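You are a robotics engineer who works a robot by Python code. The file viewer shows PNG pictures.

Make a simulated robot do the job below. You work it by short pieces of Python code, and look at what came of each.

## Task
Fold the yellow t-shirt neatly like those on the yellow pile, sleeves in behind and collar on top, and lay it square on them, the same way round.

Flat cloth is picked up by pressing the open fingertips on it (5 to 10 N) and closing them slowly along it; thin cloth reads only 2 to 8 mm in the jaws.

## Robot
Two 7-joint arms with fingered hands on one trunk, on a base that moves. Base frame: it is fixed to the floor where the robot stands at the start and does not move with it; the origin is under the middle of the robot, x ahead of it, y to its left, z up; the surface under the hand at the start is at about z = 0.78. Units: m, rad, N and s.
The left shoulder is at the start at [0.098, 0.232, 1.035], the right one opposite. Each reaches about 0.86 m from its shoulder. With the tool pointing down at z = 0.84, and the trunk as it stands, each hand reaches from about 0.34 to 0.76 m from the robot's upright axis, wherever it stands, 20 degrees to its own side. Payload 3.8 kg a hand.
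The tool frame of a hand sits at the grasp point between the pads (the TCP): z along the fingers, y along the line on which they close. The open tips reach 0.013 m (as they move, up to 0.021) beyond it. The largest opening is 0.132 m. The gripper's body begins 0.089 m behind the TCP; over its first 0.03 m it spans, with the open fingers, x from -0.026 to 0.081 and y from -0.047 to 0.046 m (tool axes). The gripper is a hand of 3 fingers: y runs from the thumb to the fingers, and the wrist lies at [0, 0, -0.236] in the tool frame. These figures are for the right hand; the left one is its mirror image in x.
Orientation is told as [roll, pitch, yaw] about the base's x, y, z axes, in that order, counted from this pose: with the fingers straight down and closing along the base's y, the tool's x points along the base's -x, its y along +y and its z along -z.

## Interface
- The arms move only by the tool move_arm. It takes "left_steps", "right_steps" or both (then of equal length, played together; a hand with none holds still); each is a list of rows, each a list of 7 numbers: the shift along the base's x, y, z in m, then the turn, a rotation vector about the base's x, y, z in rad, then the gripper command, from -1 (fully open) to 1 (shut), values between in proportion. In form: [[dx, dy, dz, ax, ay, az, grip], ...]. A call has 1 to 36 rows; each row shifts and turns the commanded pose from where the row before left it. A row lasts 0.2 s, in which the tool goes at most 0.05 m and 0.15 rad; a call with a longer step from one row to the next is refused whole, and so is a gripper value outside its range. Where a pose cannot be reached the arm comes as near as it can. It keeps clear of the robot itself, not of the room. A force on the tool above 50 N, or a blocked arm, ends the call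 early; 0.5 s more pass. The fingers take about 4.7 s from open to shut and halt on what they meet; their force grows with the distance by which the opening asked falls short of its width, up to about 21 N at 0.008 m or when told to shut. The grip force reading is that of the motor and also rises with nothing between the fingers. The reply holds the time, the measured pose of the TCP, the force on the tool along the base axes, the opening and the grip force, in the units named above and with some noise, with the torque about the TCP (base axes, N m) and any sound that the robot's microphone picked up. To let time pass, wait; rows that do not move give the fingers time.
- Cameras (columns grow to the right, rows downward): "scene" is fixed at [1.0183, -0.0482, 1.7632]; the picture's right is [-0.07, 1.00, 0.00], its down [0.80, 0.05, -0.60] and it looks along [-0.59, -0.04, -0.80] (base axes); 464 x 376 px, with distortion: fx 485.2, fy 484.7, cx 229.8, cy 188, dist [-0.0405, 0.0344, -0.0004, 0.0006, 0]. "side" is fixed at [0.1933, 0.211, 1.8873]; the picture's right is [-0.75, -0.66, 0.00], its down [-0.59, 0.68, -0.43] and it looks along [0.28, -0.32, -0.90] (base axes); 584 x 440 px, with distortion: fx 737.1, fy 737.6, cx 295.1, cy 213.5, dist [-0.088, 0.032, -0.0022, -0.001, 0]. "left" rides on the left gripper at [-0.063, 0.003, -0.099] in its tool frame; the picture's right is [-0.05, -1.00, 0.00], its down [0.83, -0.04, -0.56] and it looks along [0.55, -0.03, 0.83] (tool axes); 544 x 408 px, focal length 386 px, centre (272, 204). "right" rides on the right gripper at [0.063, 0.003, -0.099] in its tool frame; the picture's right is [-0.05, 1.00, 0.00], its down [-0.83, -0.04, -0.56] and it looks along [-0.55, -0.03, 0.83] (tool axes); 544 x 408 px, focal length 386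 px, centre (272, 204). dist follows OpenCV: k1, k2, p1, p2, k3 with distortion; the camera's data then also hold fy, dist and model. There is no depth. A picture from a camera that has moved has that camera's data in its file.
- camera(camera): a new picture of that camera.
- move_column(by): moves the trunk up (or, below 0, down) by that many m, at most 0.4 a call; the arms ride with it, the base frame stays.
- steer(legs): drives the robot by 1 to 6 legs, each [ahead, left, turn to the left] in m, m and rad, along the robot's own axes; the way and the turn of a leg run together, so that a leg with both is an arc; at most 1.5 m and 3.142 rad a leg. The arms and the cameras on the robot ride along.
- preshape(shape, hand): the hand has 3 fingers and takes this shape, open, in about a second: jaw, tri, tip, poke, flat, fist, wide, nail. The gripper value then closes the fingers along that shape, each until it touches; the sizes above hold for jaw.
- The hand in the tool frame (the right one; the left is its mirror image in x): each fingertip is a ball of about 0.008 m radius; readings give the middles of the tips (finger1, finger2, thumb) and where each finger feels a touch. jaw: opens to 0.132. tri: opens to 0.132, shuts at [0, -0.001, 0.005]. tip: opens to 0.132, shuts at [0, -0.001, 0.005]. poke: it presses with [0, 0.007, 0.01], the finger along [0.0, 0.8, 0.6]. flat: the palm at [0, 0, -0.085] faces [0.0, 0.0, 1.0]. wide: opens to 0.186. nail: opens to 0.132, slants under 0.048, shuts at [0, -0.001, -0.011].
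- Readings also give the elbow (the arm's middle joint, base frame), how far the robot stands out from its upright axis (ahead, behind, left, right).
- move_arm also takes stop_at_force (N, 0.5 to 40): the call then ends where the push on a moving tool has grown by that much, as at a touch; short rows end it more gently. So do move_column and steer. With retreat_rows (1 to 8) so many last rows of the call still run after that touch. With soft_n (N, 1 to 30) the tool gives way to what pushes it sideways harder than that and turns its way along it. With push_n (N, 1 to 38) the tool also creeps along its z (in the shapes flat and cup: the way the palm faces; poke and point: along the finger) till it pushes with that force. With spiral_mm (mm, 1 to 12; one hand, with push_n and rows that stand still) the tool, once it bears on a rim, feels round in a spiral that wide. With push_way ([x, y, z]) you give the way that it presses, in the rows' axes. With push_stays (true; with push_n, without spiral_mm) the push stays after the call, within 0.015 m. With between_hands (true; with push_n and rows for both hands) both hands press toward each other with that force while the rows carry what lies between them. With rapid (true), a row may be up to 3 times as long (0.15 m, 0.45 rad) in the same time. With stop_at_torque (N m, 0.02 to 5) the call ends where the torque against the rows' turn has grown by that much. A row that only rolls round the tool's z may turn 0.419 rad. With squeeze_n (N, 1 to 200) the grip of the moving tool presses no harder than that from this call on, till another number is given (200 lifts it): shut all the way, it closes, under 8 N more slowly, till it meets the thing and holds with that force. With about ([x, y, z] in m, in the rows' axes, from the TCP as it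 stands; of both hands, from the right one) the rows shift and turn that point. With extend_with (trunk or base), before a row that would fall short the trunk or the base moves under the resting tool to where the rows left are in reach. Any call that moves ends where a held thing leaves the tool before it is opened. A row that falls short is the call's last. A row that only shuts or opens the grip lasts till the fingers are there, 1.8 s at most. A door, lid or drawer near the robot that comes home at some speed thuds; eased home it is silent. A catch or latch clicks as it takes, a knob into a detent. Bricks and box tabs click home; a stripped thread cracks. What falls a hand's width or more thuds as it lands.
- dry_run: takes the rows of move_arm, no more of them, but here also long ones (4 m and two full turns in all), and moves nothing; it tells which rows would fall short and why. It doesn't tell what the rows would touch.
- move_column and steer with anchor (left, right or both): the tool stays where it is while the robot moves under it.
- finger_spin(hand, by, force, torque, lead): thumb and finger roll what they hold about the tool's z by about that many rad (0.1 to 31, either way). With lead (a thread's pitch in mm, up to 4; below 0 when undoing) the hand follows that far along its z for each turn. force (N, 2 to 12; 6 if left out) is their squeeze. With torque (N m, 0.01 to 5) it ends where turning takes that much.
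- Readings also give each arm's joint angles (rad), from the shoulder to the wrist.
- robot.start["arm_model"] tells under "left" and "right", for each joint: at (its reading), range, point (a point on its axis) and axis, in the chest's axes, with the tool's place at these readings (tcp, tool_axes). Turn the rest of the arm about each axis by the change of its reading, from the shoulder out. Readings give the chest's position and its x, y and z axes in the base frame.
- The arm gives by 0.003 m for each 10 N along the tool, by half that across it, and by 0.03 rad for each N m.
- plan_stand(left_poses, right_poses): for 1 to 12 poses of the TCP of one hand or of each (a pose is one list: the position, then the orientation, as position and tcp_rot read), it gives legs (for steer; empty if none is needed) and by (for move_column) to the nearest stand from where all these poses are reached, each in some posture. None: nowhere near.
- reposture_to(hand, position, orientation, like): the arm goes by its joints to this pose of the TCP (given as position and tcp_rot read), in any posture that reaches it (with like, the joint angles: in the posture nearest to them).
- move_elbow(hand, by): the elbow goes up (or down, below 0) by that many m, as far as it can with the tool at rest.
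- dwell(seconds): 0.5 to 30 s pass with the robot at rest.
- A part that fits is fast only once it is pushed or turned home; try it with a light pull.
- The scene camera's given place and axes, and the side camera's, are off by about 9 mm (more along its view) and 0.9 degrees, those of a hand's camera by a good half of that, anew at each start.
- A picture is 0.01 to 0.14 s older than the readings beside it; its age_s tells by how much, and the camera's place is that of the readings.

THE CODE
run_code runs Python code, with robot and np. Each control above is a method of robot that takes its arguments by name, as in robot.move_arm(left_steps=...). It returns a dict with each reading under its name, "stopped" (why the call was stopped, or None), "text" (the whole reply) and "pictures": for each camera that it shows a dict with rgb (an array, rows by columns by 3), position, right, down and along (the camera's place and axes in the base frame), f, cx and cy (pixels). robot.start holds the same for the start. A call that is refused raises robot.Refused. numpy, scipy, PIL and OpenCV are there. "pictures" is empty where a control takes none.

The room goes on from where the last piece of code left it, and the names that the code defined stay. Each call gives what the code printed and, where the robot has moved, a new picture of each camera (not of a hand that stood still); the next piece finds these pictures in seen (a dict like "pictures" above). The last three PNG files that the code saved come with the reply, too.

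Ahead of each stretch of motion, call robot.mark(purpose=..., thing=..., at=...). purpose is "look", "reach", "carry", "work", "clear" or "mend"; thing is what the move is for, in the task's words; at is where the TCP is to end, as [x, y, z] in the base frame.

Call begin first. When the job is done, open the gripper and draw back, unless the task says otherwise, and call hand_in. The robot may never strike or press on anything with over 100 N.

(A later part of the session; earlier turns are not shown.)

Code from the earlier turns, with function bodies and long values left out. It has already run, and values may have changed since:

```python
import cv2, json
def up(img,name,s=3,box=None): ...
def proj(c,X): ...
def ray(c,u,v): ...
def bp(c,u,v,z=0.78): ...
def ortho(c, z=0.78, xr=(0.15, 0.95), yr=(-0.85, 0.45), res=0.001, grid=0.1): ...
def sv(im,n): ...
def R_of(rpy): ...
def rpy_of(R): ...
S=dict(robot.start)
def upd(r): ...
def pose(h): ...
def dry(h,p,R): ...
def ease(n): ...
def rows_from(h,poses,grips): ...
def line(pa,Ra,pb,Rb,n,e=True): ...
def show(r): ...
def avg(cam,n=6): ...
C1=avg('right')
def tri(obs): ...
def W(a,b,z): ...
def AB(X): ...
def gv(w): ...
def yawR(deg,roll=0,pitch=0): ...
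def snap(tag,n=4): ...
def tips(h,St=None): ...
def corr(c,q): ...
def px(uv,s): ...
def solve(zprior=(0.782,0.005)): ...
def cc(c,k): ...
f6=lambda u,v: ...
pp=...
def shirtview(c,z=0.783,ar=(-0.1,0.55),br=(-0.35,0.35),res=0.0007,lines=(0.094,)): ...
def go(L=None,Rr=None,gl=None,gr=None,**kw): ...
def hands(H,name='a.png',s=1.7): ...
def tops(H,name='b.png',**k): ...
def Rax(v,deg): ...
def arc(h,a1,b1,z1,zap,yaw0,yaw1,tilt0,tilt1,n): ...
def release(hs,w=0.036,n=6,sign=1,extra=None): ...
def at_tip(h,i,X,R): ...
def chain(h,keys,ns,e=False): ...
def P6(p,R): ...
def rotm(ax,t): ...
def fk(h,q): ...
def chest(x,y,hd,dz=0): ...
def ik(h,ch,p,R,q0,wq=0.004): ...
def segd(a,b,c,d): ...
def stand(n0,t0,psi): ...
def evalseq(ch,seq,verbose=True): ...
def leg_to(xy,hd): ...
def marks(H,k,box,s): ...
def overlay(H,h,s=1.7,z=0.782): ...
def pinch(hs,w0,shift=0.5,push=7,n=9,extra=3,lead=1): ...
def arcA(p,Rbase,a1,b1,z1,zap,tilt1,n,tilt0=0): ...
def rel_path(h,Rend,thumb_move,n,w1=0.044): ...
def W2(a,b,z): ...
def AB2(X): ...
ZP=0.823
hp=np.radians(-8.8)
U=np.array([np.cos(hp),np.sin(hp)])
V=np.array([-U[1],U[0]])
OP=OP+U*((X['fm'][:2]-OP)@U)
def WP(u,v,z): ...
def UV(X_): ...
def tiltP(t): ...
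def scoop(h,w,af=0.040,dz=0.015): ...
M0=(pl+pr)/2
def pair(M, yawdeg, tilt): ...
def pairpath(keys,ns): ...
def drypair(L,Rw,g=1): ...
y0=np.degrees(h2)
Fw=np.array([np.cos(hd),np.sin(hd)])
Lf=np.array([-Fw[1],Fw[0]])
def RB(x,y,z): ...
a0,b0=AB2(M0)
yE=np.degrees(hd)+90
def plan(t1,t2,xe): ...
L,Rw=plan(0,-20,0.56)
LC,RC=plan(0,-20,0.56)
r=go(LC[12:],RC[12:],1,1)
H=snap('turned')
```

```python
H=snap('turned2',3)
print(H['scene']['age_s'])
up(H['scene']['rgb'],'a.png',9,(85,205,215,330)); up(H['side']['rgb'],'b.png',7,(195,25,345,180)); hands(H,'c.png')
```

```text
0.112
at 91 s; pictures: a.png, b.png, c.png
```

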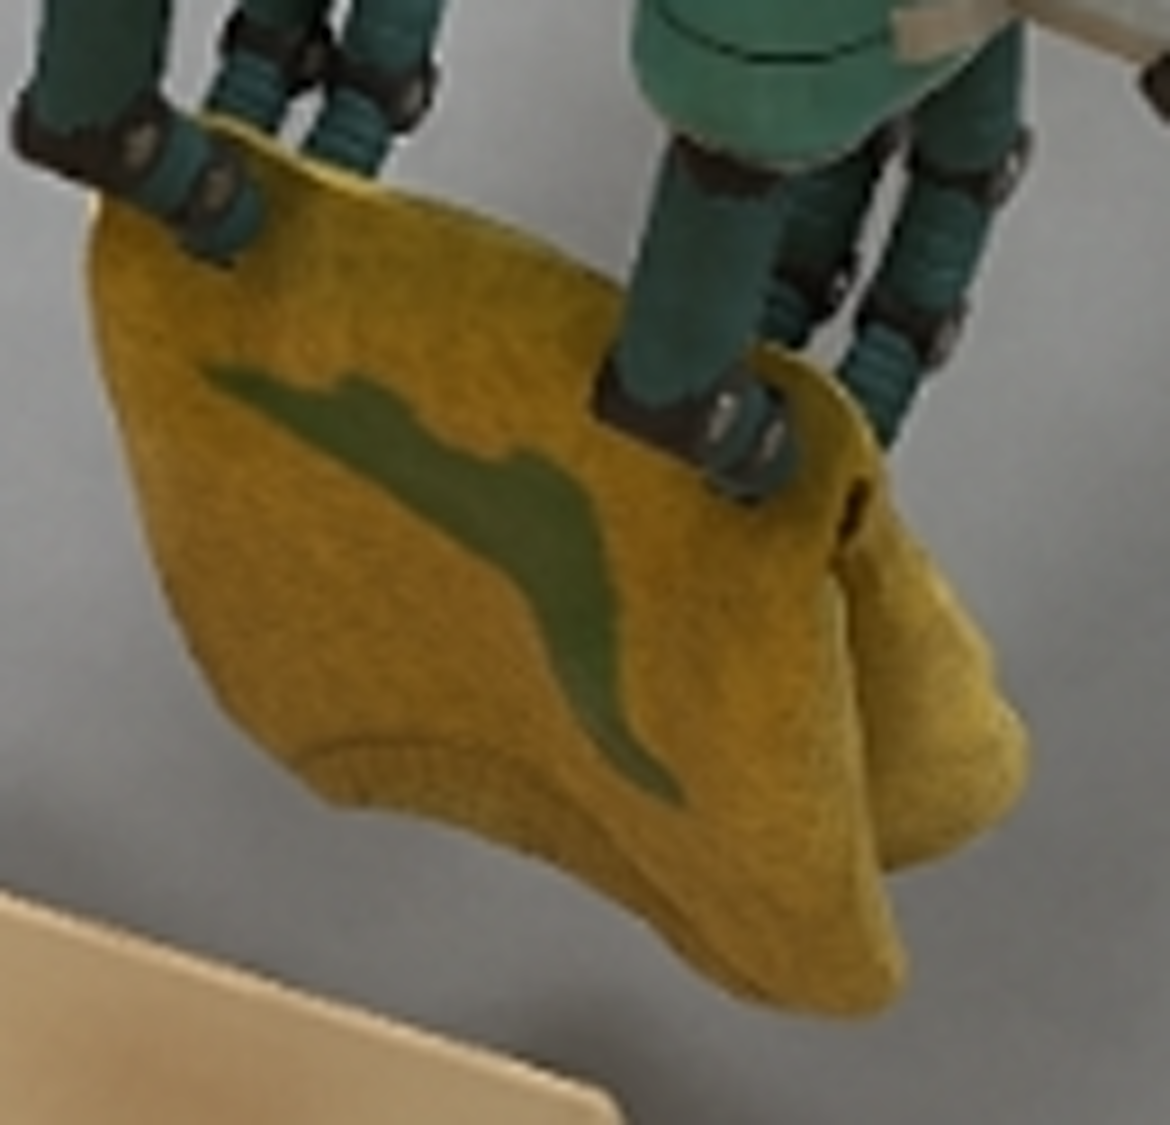

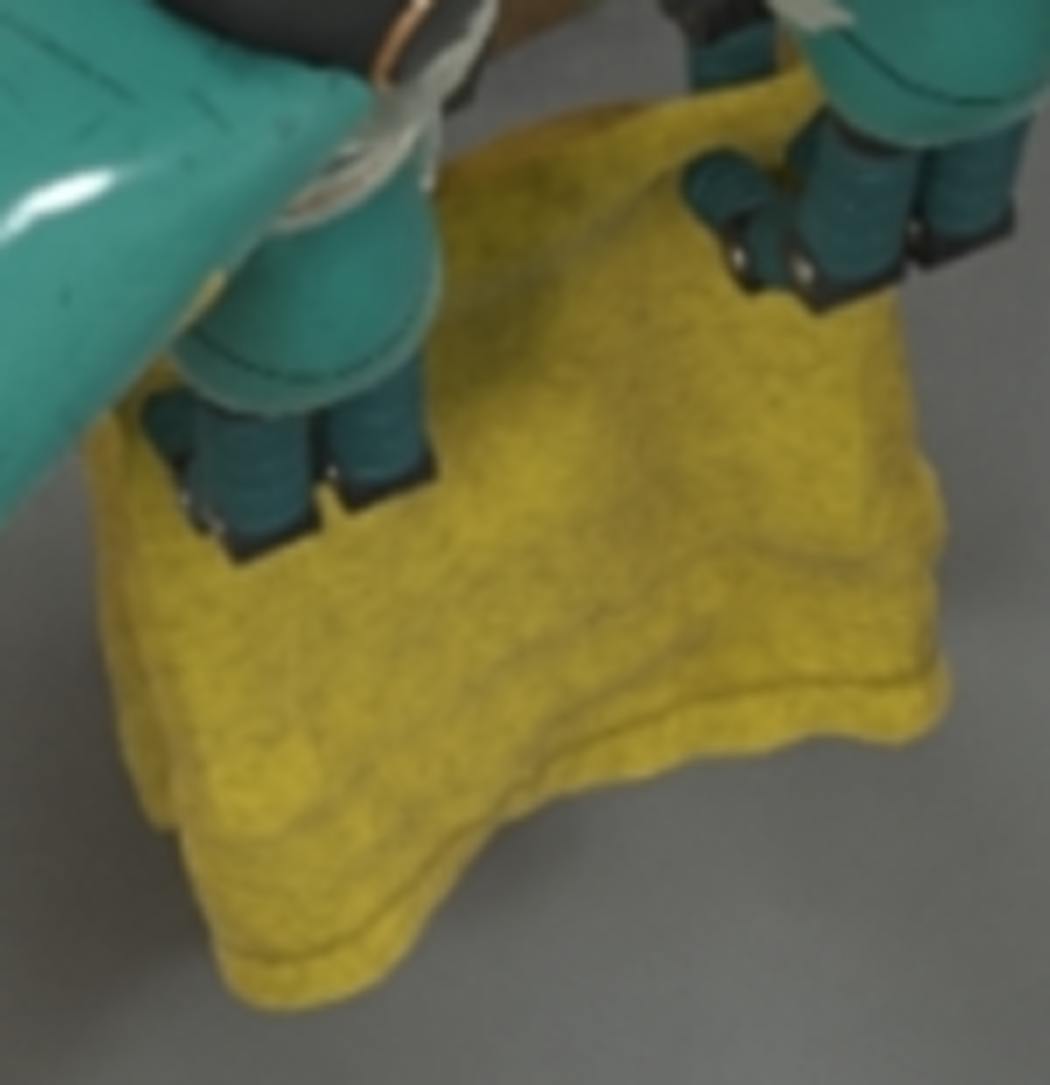

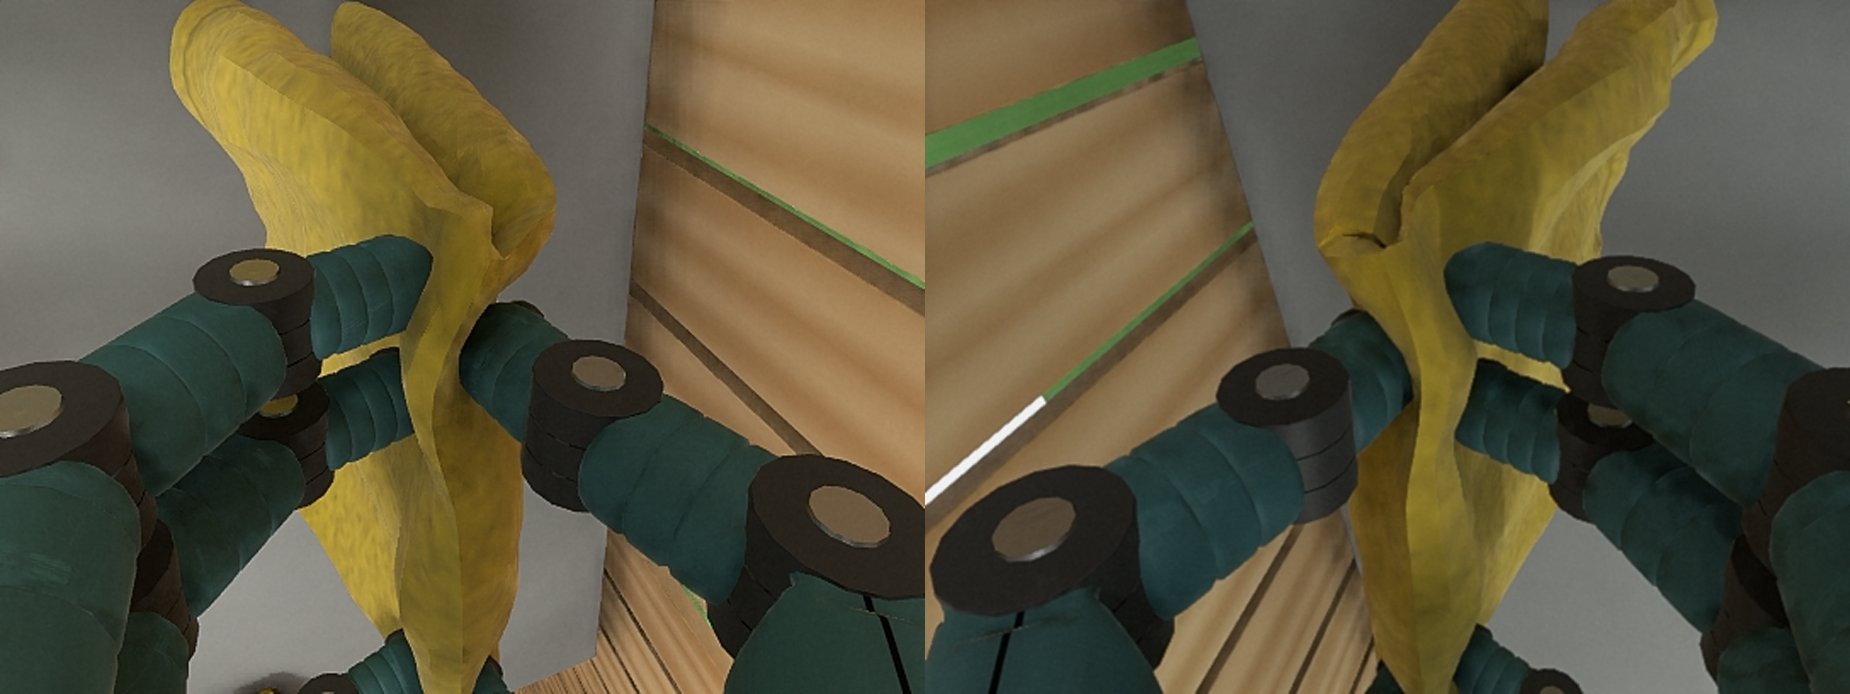

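```python
sc=cc(H['scene'],'scene'); sd=cc(H['side'],'side'); cl=cc(H['left'],'left'); cr=cc(H['right'],'right')
pl,_=pose('left'); pr,_=pose('right'); M=(pl+pr)/2
def rel(X): d=X-M; return np.round([d[:2]@Fw,d[:2]@Lf,d[2]],3)
fs=lambda u,v:(85+u/9-.5,205+v/9-.5); fd=lambda u,v:(195+u/7-.5,25+v/7-.5); fl=lambda u,v:(u/1.7,v/1.7); fr=lambda u,v:((u-925)/1.7,v/1.7)
for nm,o in dict(hemL=[(sc,fs(1020,765)),(sd,fd(255,1000)),(cl,fl(185,15))],shL=[(sc,fs(895,1000)),(sd,fd(165,825)),(cl,fl(342,5))],hemR=[(sd,fd(935,715)),(cr,fr(1712,10))]).items():
    X,e=tri(o); print(nm,rel(X),e)
for z in(0.875,0.885): print(z,[rel(bp(sd,*fd(u,v),z=z)) for u,v in[(280,1010),(400,960),(500,825),(650,775),(820,735),(910,740)]])
print('collar silhouette',[rel(bp(sc,*fs(u,v),z=0.89)) for u,v in[(330,805),(480,835),(620,910),(760,1005),(870,1018)]])
print(S['robot x, y, heading'],OP,np.degrees(hp))
```

```text
hemL [-0.032  0.078 -0.191] [array([-0.1, -0.6]), array([-0.3,  0.7]), array([2.7, 0.4])]
shL [ 0.025  0.077 -0.202] [array([-0.2,  0. ]), array([-1.4,  0.6]), array([-0.3,  3.6])]
hemR [-0.042 -0.083 -0.175] [array([-1.3, -0.3]), array([ 3.3, -3.1])]
0.875 [array([-0.031,  0.072, -0.2  ]), array([-0.032,  0.043, -0.2  ]), array([-0.011,  0.008, -0.2  ]), array([-0.015, -0.028, -0.2  ]), array([-0.023, -0.067, -0.2  ]), array([-0.033, -0.085, -0.2  ])]
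0.885 [array([-0.037,  0.073, -0.19 ]), array([-0.037,  0.045, -0.19 ]), array([-0.016,  0.01 , -0.19 ]), array([-0.02 , -0.025, -0.19 ]), array([-0.028, -0.064, -0.19 ]), array([-0.038, -0.081, -0.19 ])]
collar silhouette [array([ 0.045, -0.049, -0.185]), array([ 0.036, -0.016, -0.185]), array([ 0.038,  0.019, -0.185]), array([ 0.043,  0.057, -0.185]), array([ 0.036,  0.079, -0.185])]
[0.0999, -0.0148, -0.388] [ 0.10618869 -0.78339797] -8.8
at 91 s; pictures: none, as the robot has not moved
```

```python
goal=OP-U*0.48
lg=leg_to(goal,hp); print(goal,lg)
robot.mark(purpose='carry',thing='yellow t-shirt, to the yellow pile',at=list(WP(0.08,0.0575,1.075)))
r=upd(robot.steer(legs=[lg])); print(r['text'])
H=snap('atpile',3); hands(H); up(H['scene']['rgb'],'b.png',5,(0,0,200,200))
print(UV(pose('left')[0]),UV(pose('right')[0]))
```

```text
[-0.36816093 -0.70996477] [-0.2656574557813278, -0.796860140975927, 0.234411025824499]
time_s: 98.4
left_position: [0.1914, -0.737, 1.0758]
left_tcp_rot: [-0.352, 0.033, 1.403]
left_contact_force: [-0.3, -0.6, 0.1]
left_torque: [-0.06, -0.02, -0.05]
left_width: 0.0099
left_finger_force: 20.6
left_shape: jaw
left_fingertips: [[-0.0122, 0.0095, 0.0041], [0.0124, 0.01, 0.0047], [-0.0001, -0.0081, 0.002]]
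left_joint angles: [2.7, 0.96, -1.529, 1.522, -1.276, 1.574, 1.131]
left_elbow: [0.017, -0.442, 1.228]
right_position: [0.1742, -0.8494, 1.0742]
right_tcp_rot: [-0.351, -0.04, 1.44]
right_contact_force: [0.7, 1.2, -0.7]
right_torque: [-0.01, 0.06, -0.02]
right_width: 0.0106
right_finger_force: 21.0
right_shape: jaw
right_fingertips: [[0.0122, 0.0087, 0.0041], [-0.0119, 0.0092, 0.0039], [0.0005, -0.009, 0.0023]]
right_joint angles: [2.473, 0.908, -1.169, 1.517, 1.674, -1.772, -1.972]
right_elbow: [-0.0498, -1.0839, 1.1778]
trunk travel left (down, up): [-0.324, 0.158]
robot x, y, heading: [-0.3751, -0.712, -0.157]
stands out: [0.6, 0.28, 0.39, 0.39]
chest position: [-0.3207, -0.7178, 1.0236]
chest axes: [[0.8467, -0.1317, -0.5155], [0.1534, 0.9882, -0.0004], [0.5095, -0.0787, 0.8569]]
[0.07711    0.05888791] [ 0.07730808 -0.05482031]
at 99 s; pictures: scene, right, left, side, a.png, b.png
```

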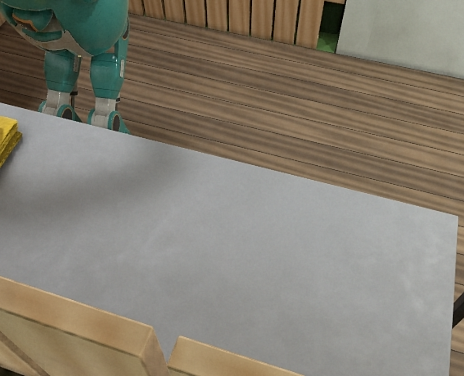

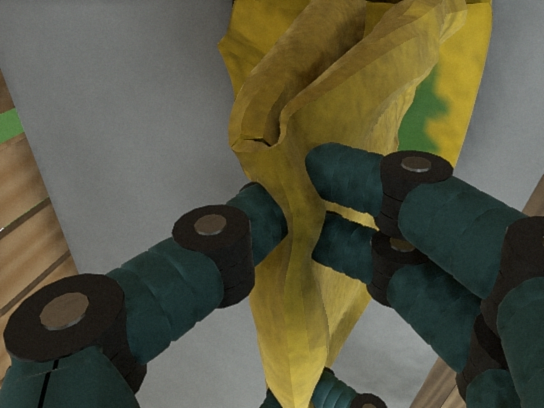

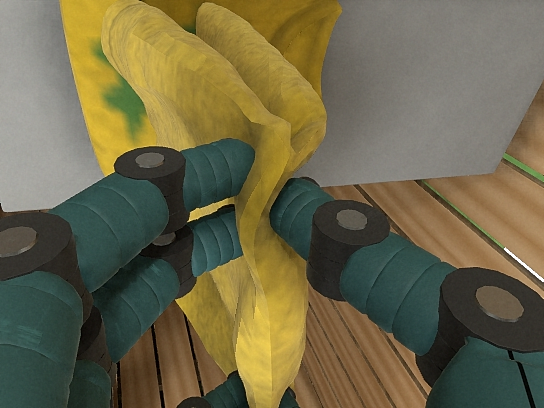

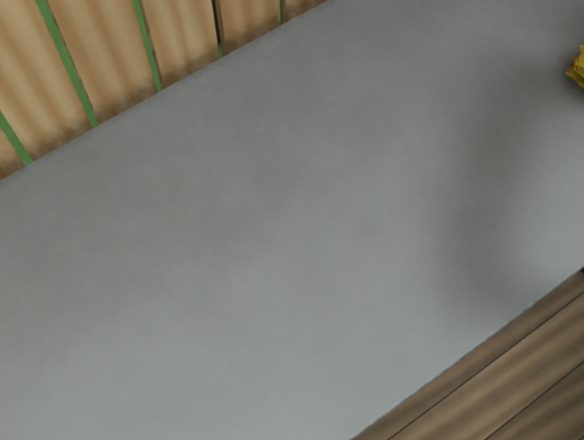

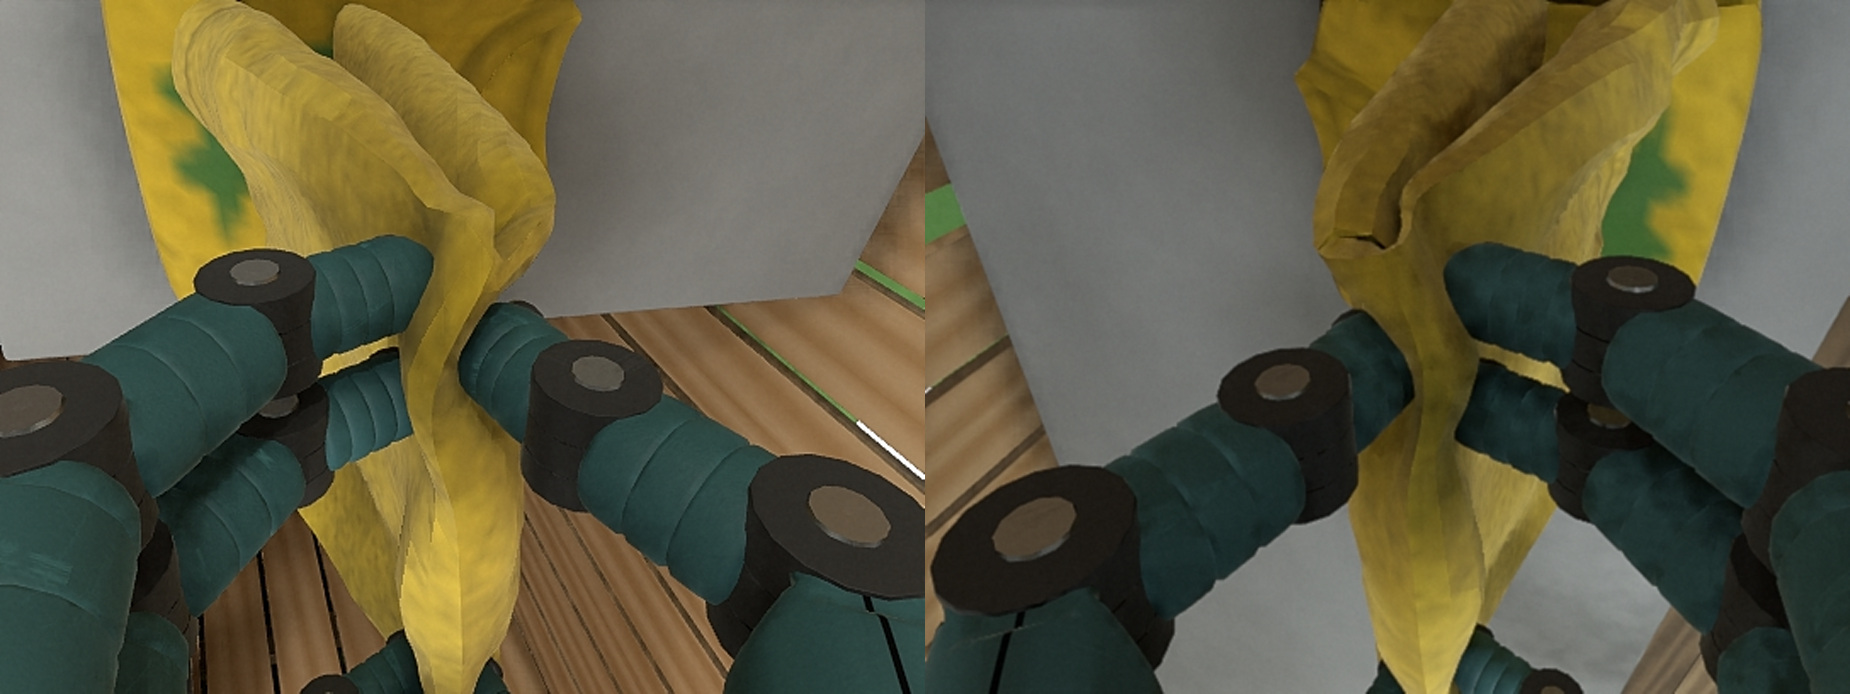

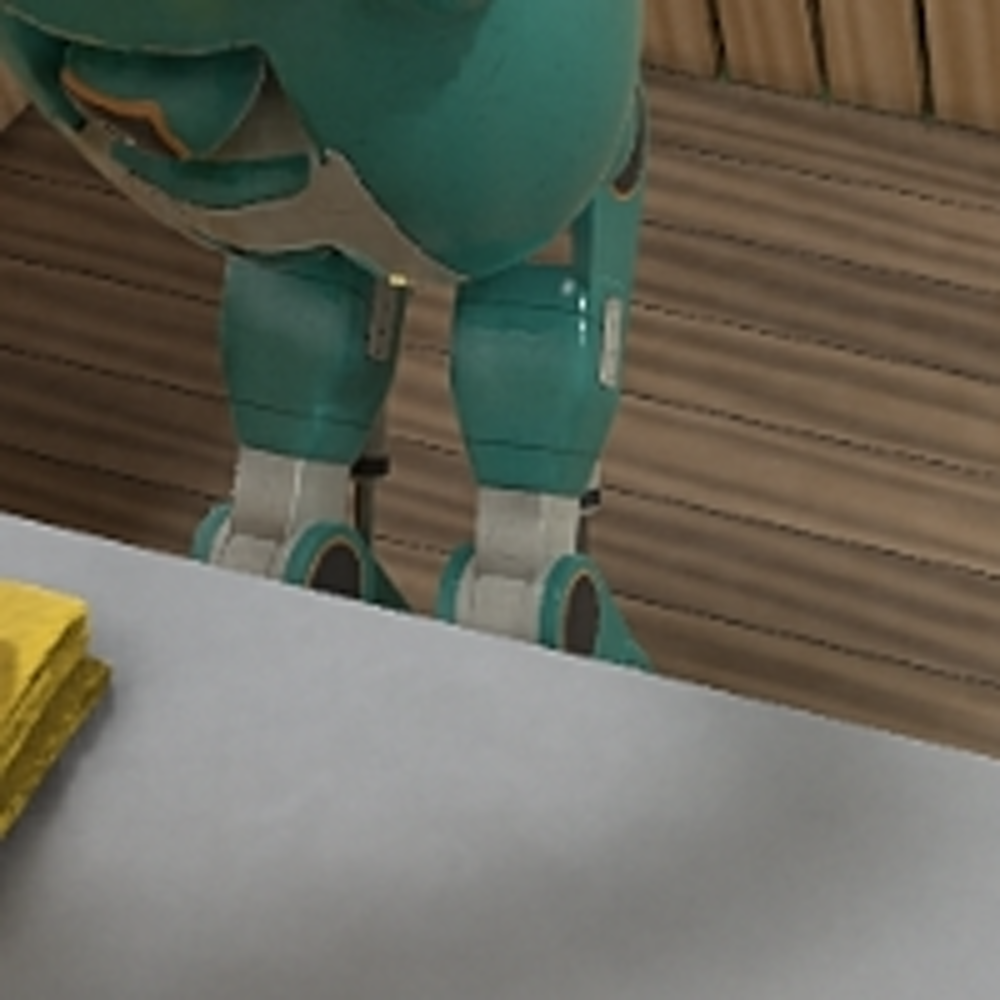

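```python
c1=cc(C1,'right')
def pileview(c,z=0.823,ur=(-0.08,0.34),vr=(-0.17,0.17),res=0.0006,outline=True):
    us=np.arange(ur[1],ur[0],-res); vs=np.arange(vr[1],vr[0],-res); VV,UU=np.meshgrid(vs,us)
    XY=OP+UU[...,None]*U+VV[...,None]*V
    uv=proj(c,np.concatenate([XY,np.full(UU.shape+(1,),z)],-1)).astype(np.float32)
    im=cv2.remap(np.ascontiguousarray(c['rgb']),uv[...,0],uv[...,1],cv2.INTER_CUBIC)
    if outline:
        pts=np.array([UV(bp(c1,*pp[k],z=ZP)) for k in['fl','ml','shl','nl','nr','shr','mr','fr','fm']])
        cv2.polylines(im,[np.stack([(vr[1]-pts[:,1])/res,(ur[1]-pts[:,0])/res],1).astype(np.int32)],True,(255,0,0),1)
    return im
cl=cc(H['left'],'left'); cr=cc(H['right'],'right')
sv(np.hstack([pileview(c1),pileview(cl),pileview(cr)]),'a.png')
for nm,o in dict(nl=[(c1,pp['nl']),(cl,(342,9))],nr=[(c1,pp['nr']),(cr,(218,44))],fr=[(c1,pp['fr']),(cr,(492,3))]).items():
    X,e=tri(o); print(nm,UV(X).round(4),X[2].round(4),e)
print('table corners',UV(bp(cl,2,211,0.779)),UV(bp(c1,85,285,0.779)),UV(bp(cl,495,173,0.779)),UV(bp(c1,528,351,0.779)))
pl,_=pose('left'); pr,_=pose('right'); M1=(pl+pr)/2
YP=np.degrees(hp)+90; VC=0.004
KEYS=[(M1,YP,-20),(WP(0.24,VC,1.068),YP,-36),(WP(0.305,VC,1.04),YP,-44),(WP(0.30,VC,1.012),YP,-44),(WP(0.25,VC,1.0),YP,-44),(WP(0.195,VC,0.988),YP,-45),(WP(0.14,VC,0.953),YP,-49),(WP(0.092,VC,0.905),YP,-55),(WP(0.058,VC,0.87),YP,-60),(WP(0.022,VC,0.858),YP,-62)]
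NS=[6,4,2,3,3,4,4,4,4]
L,Rw=pairpath(KEYS,NS); print(drypair(L,Rw))
```

```text
nl [0.2272 0.0695] 0.8363 [array([2.1, 1.7]), array([-2.9, -1.4])]
nr [ 0.2278 -0.0351] 0.8311 [array([1.6, 0.9]), array([2.3, 0.1])]
fr [ 0.0121 -0.0718] 0.8356 [array([3.2, 0.3]), array([5.8, 1. ])]
table corners [-0.0932014  -0.12016879] [-0.10107466 -0.12788847] [ 0.58809614 -0.18948167] [ 0.57697097 -0.18821062]
every row is in reach
at 99 s; pictures: scene, side, a.png
```

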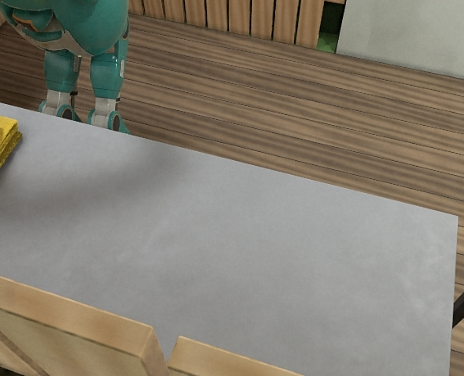

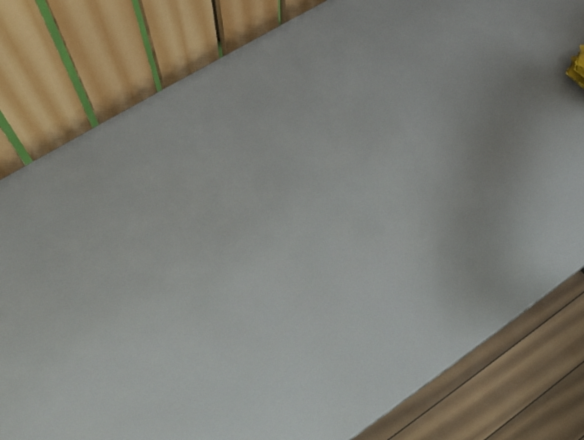

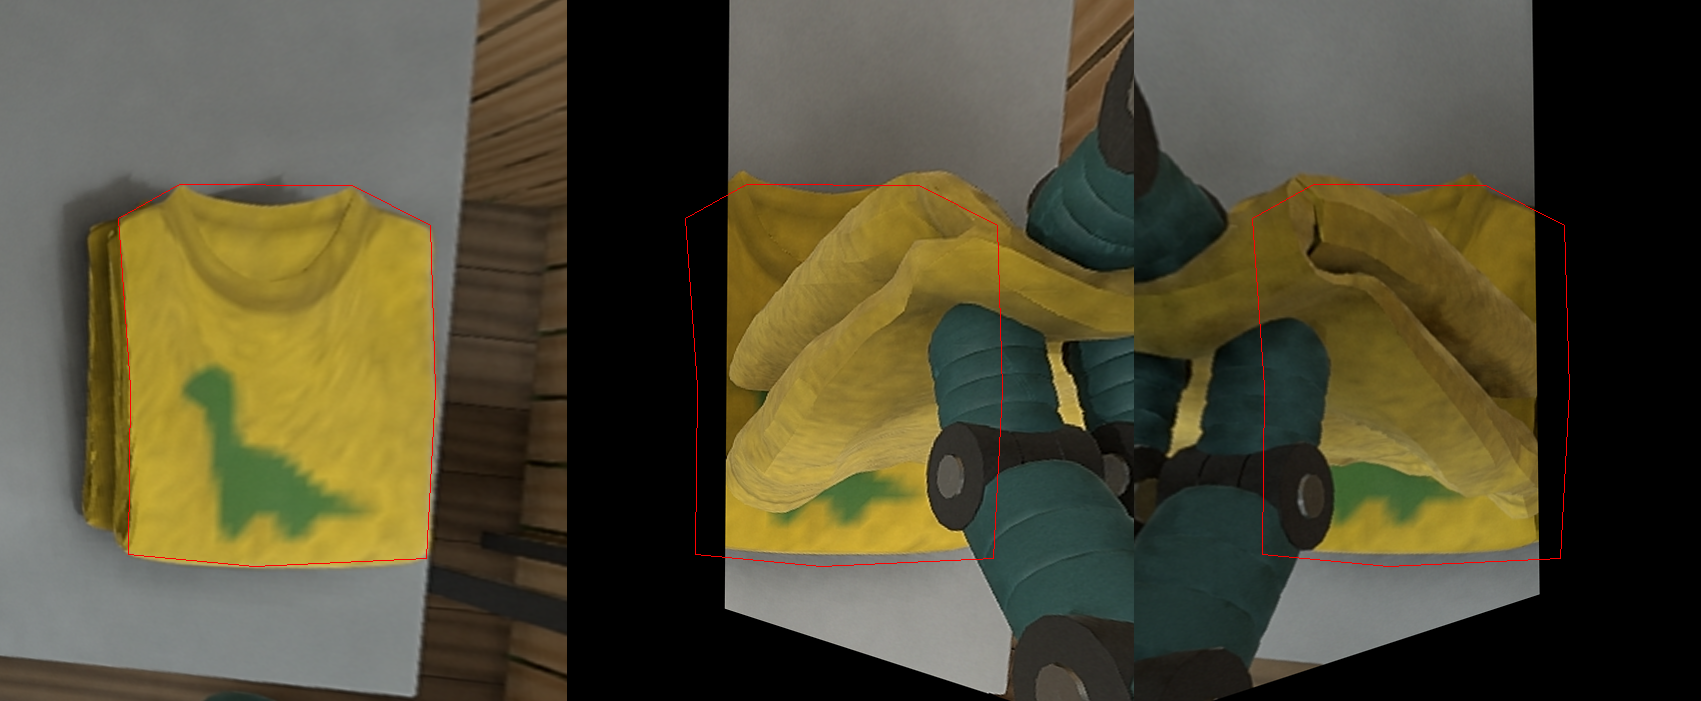

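```python
VC=0.012
KEYS=[(M1,YP,-20),(WP(0.24,VC,1.072),YP,-36),(WP(0.305,VC,1.045),YP,-44),(WP(0.302,VC,1.017),YP,-44),(WP(0.255,VC,1.005),YP,-44),(WP(0.20,VC,0.993),YP,-45),(WP(0.147,VC,0.958),YP,-49),(WP(0.10,VC,0.912),YP,-54),(WP(0.066,VC,0.878),YP,-58),(WP(0.04,VC,0.868),YP,-58)]
NS=[7,4,3,3,3,4,4,4,3]
LP_,RP_=pairpath(KEYS,NS); t=drypair(LP_,RP_); print(t,len(LP_))
if t.startswith('every row'):
    r=go(LP_[:20],RP_[:20],1,1); show(r)
    H=snap('lay1',3); hands(H)
    a=cv2.resize(H['scene']['rgb'][60:200,0:70],None,fx=7,fy=7,interpolation=cv2.INTER_CUBIC); b=cv2.resize(H['side']['rgb'][0:140,514:584],None,fx=7,fy=7,interpolation=cv2.INTER_CUBIC); sv(np.hstack([a,b]),'b.png')
```

```text
every row is in reach 35
stopped None; time_s 103.4; left_position [0.3143, -0.7456, 0.9942]; left_tcp_rot [-0.784, 0.024, 1.393]; left_contact_force [0.3, -1.9, -0.4]; left_width 0.0102; left_finger_force 20.4; right_position [0.2963, -0.859, 0.9918]; right_tcp_rot [-0.784, -0.04, 1.454]; right_contact_force [1.1, 1.7, -0.8]; right_width 0.0106; right_finger_force 20.5; robot x, y, heading [-0.3752, -0.7121, -0.157];
at 104 s; pictures: scene, right, left, side, a.png, b.png
```

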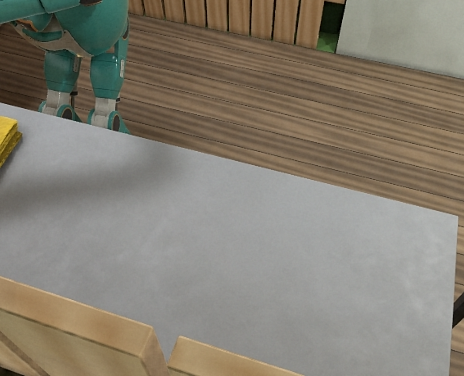

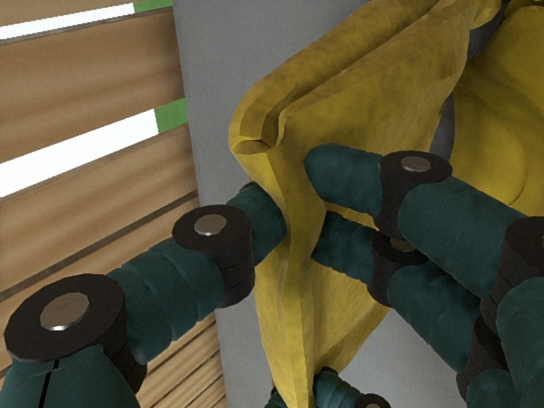

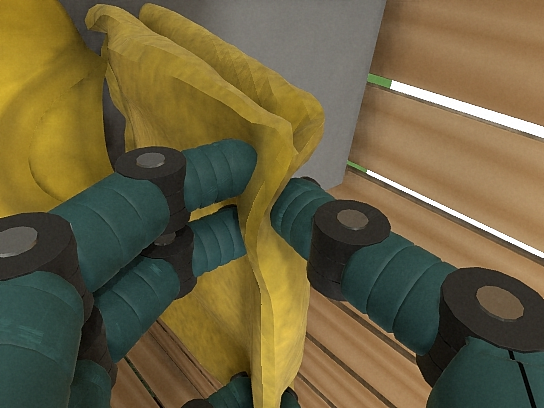

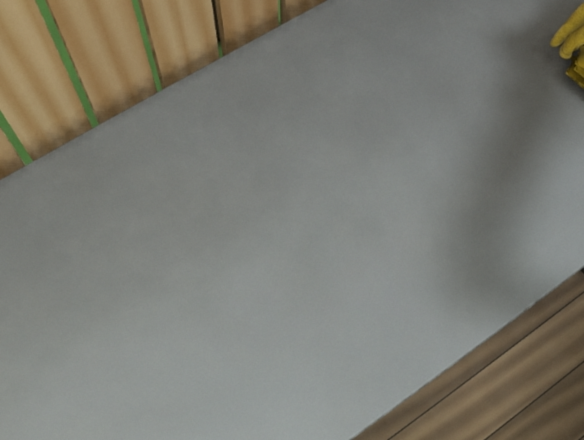

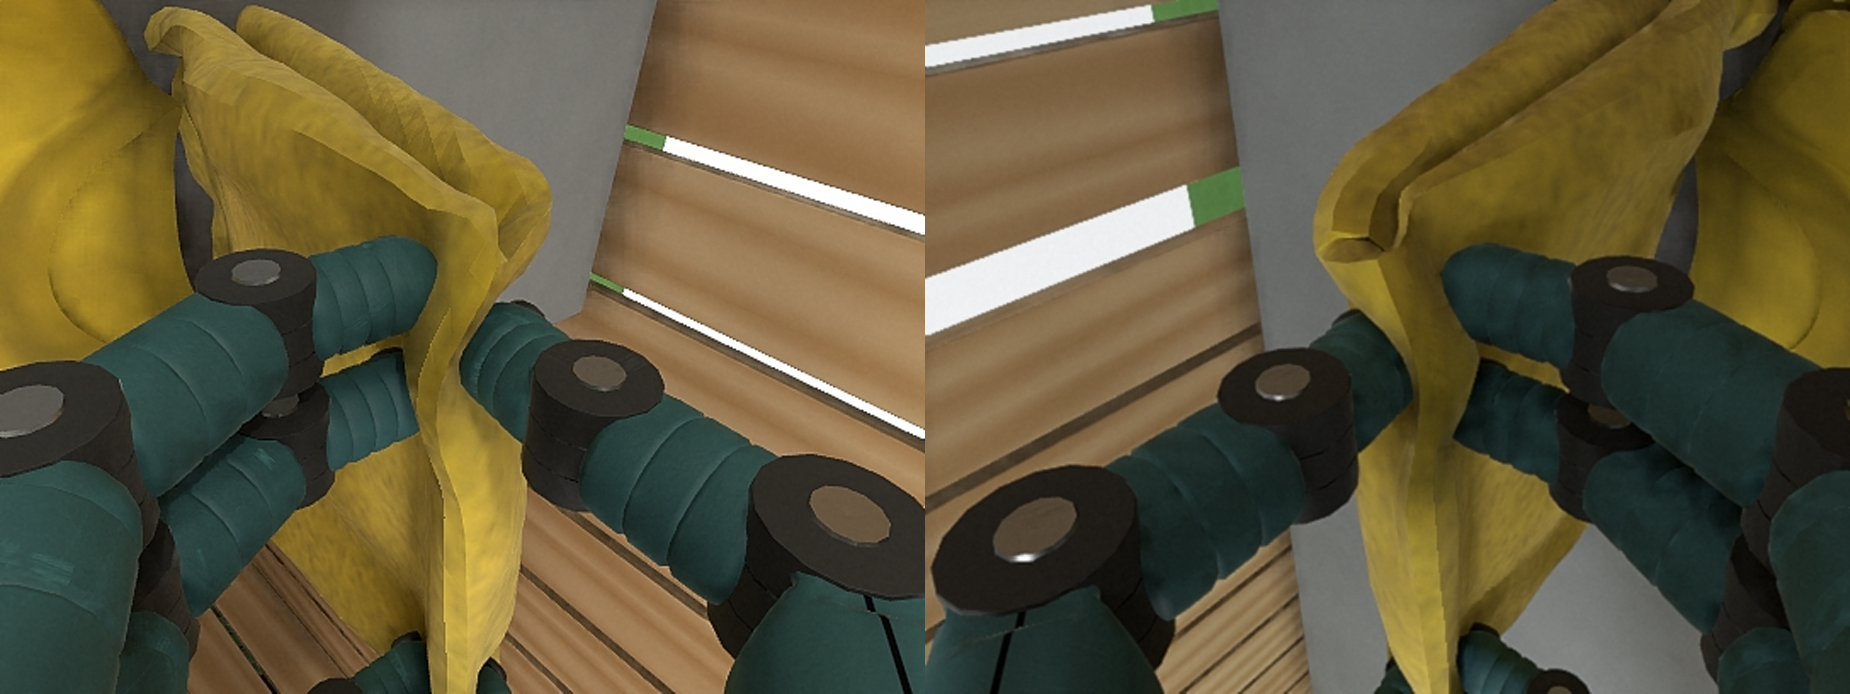

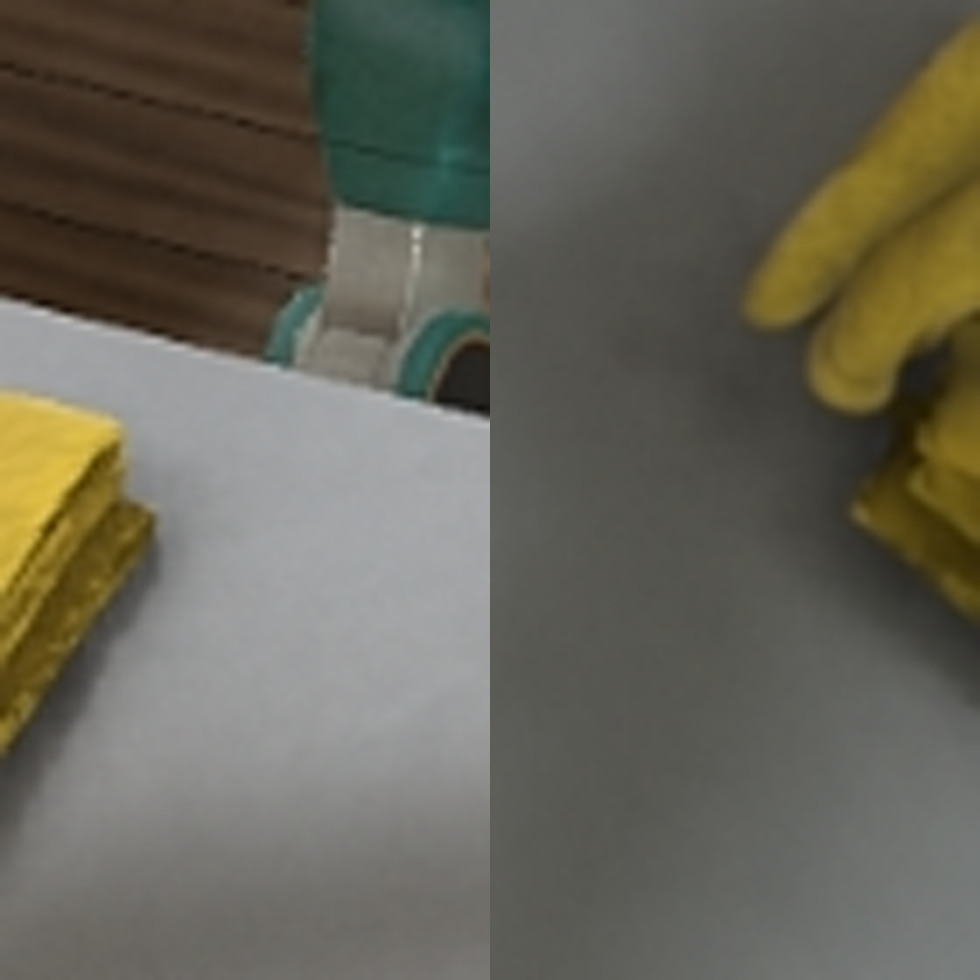

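```python
r=go(LP_[20:],RP_[20:],1,1); show(r)
def look(tag):
    H=snap(tag,3); hands(H)
    a=cv2.resize(H['scene']['rgb'][60:200,0:70],None,fx=7,fy=7,interpolation=cv2.INTER_CUBIC); b=cv2.resize(H['side']['rgb'][0:140,514:584],None,fx=7,fy=7,interpolation=cv2.INTER_CUBIC); sv(np.hstack([a,b]),'b.png')
    return H
H=look('lay2')
print(UV(pose('left')[0]),UV(pose('right')[0]))
sv(np.hstack([pileview(cc(H['left'],'left'),z=0.85),pileview(cc(H['right'],'right'),z=0.85)]),'c.png')
```

```text
stopped None; time_s 107.1; left_position [0.1559, -0.7215, 0.8692]; left_tcp_rot [-1.013, 0.019, 1.386]; left_contact_force [0.2, -1.1, -0.3]; left_width 0.0102; left_finger_force 20.9; right_position [0.1389, -0.8349, 0.868]; right_tcp_rot [-1.015, -0.024, 1.466]; right_contact_force [1.5, 1.1, -0.7]; right_width 0.0102; right_finger_force 21.2; robot x, y, heading [-0.3751, -0.7121, -0.157]; 
[0.03965661 0.06877446] [ 0.04020533 -0.0458914 ]
at 108 s; pictures: scene, right, left, side, a.png, b.png, c.png
```

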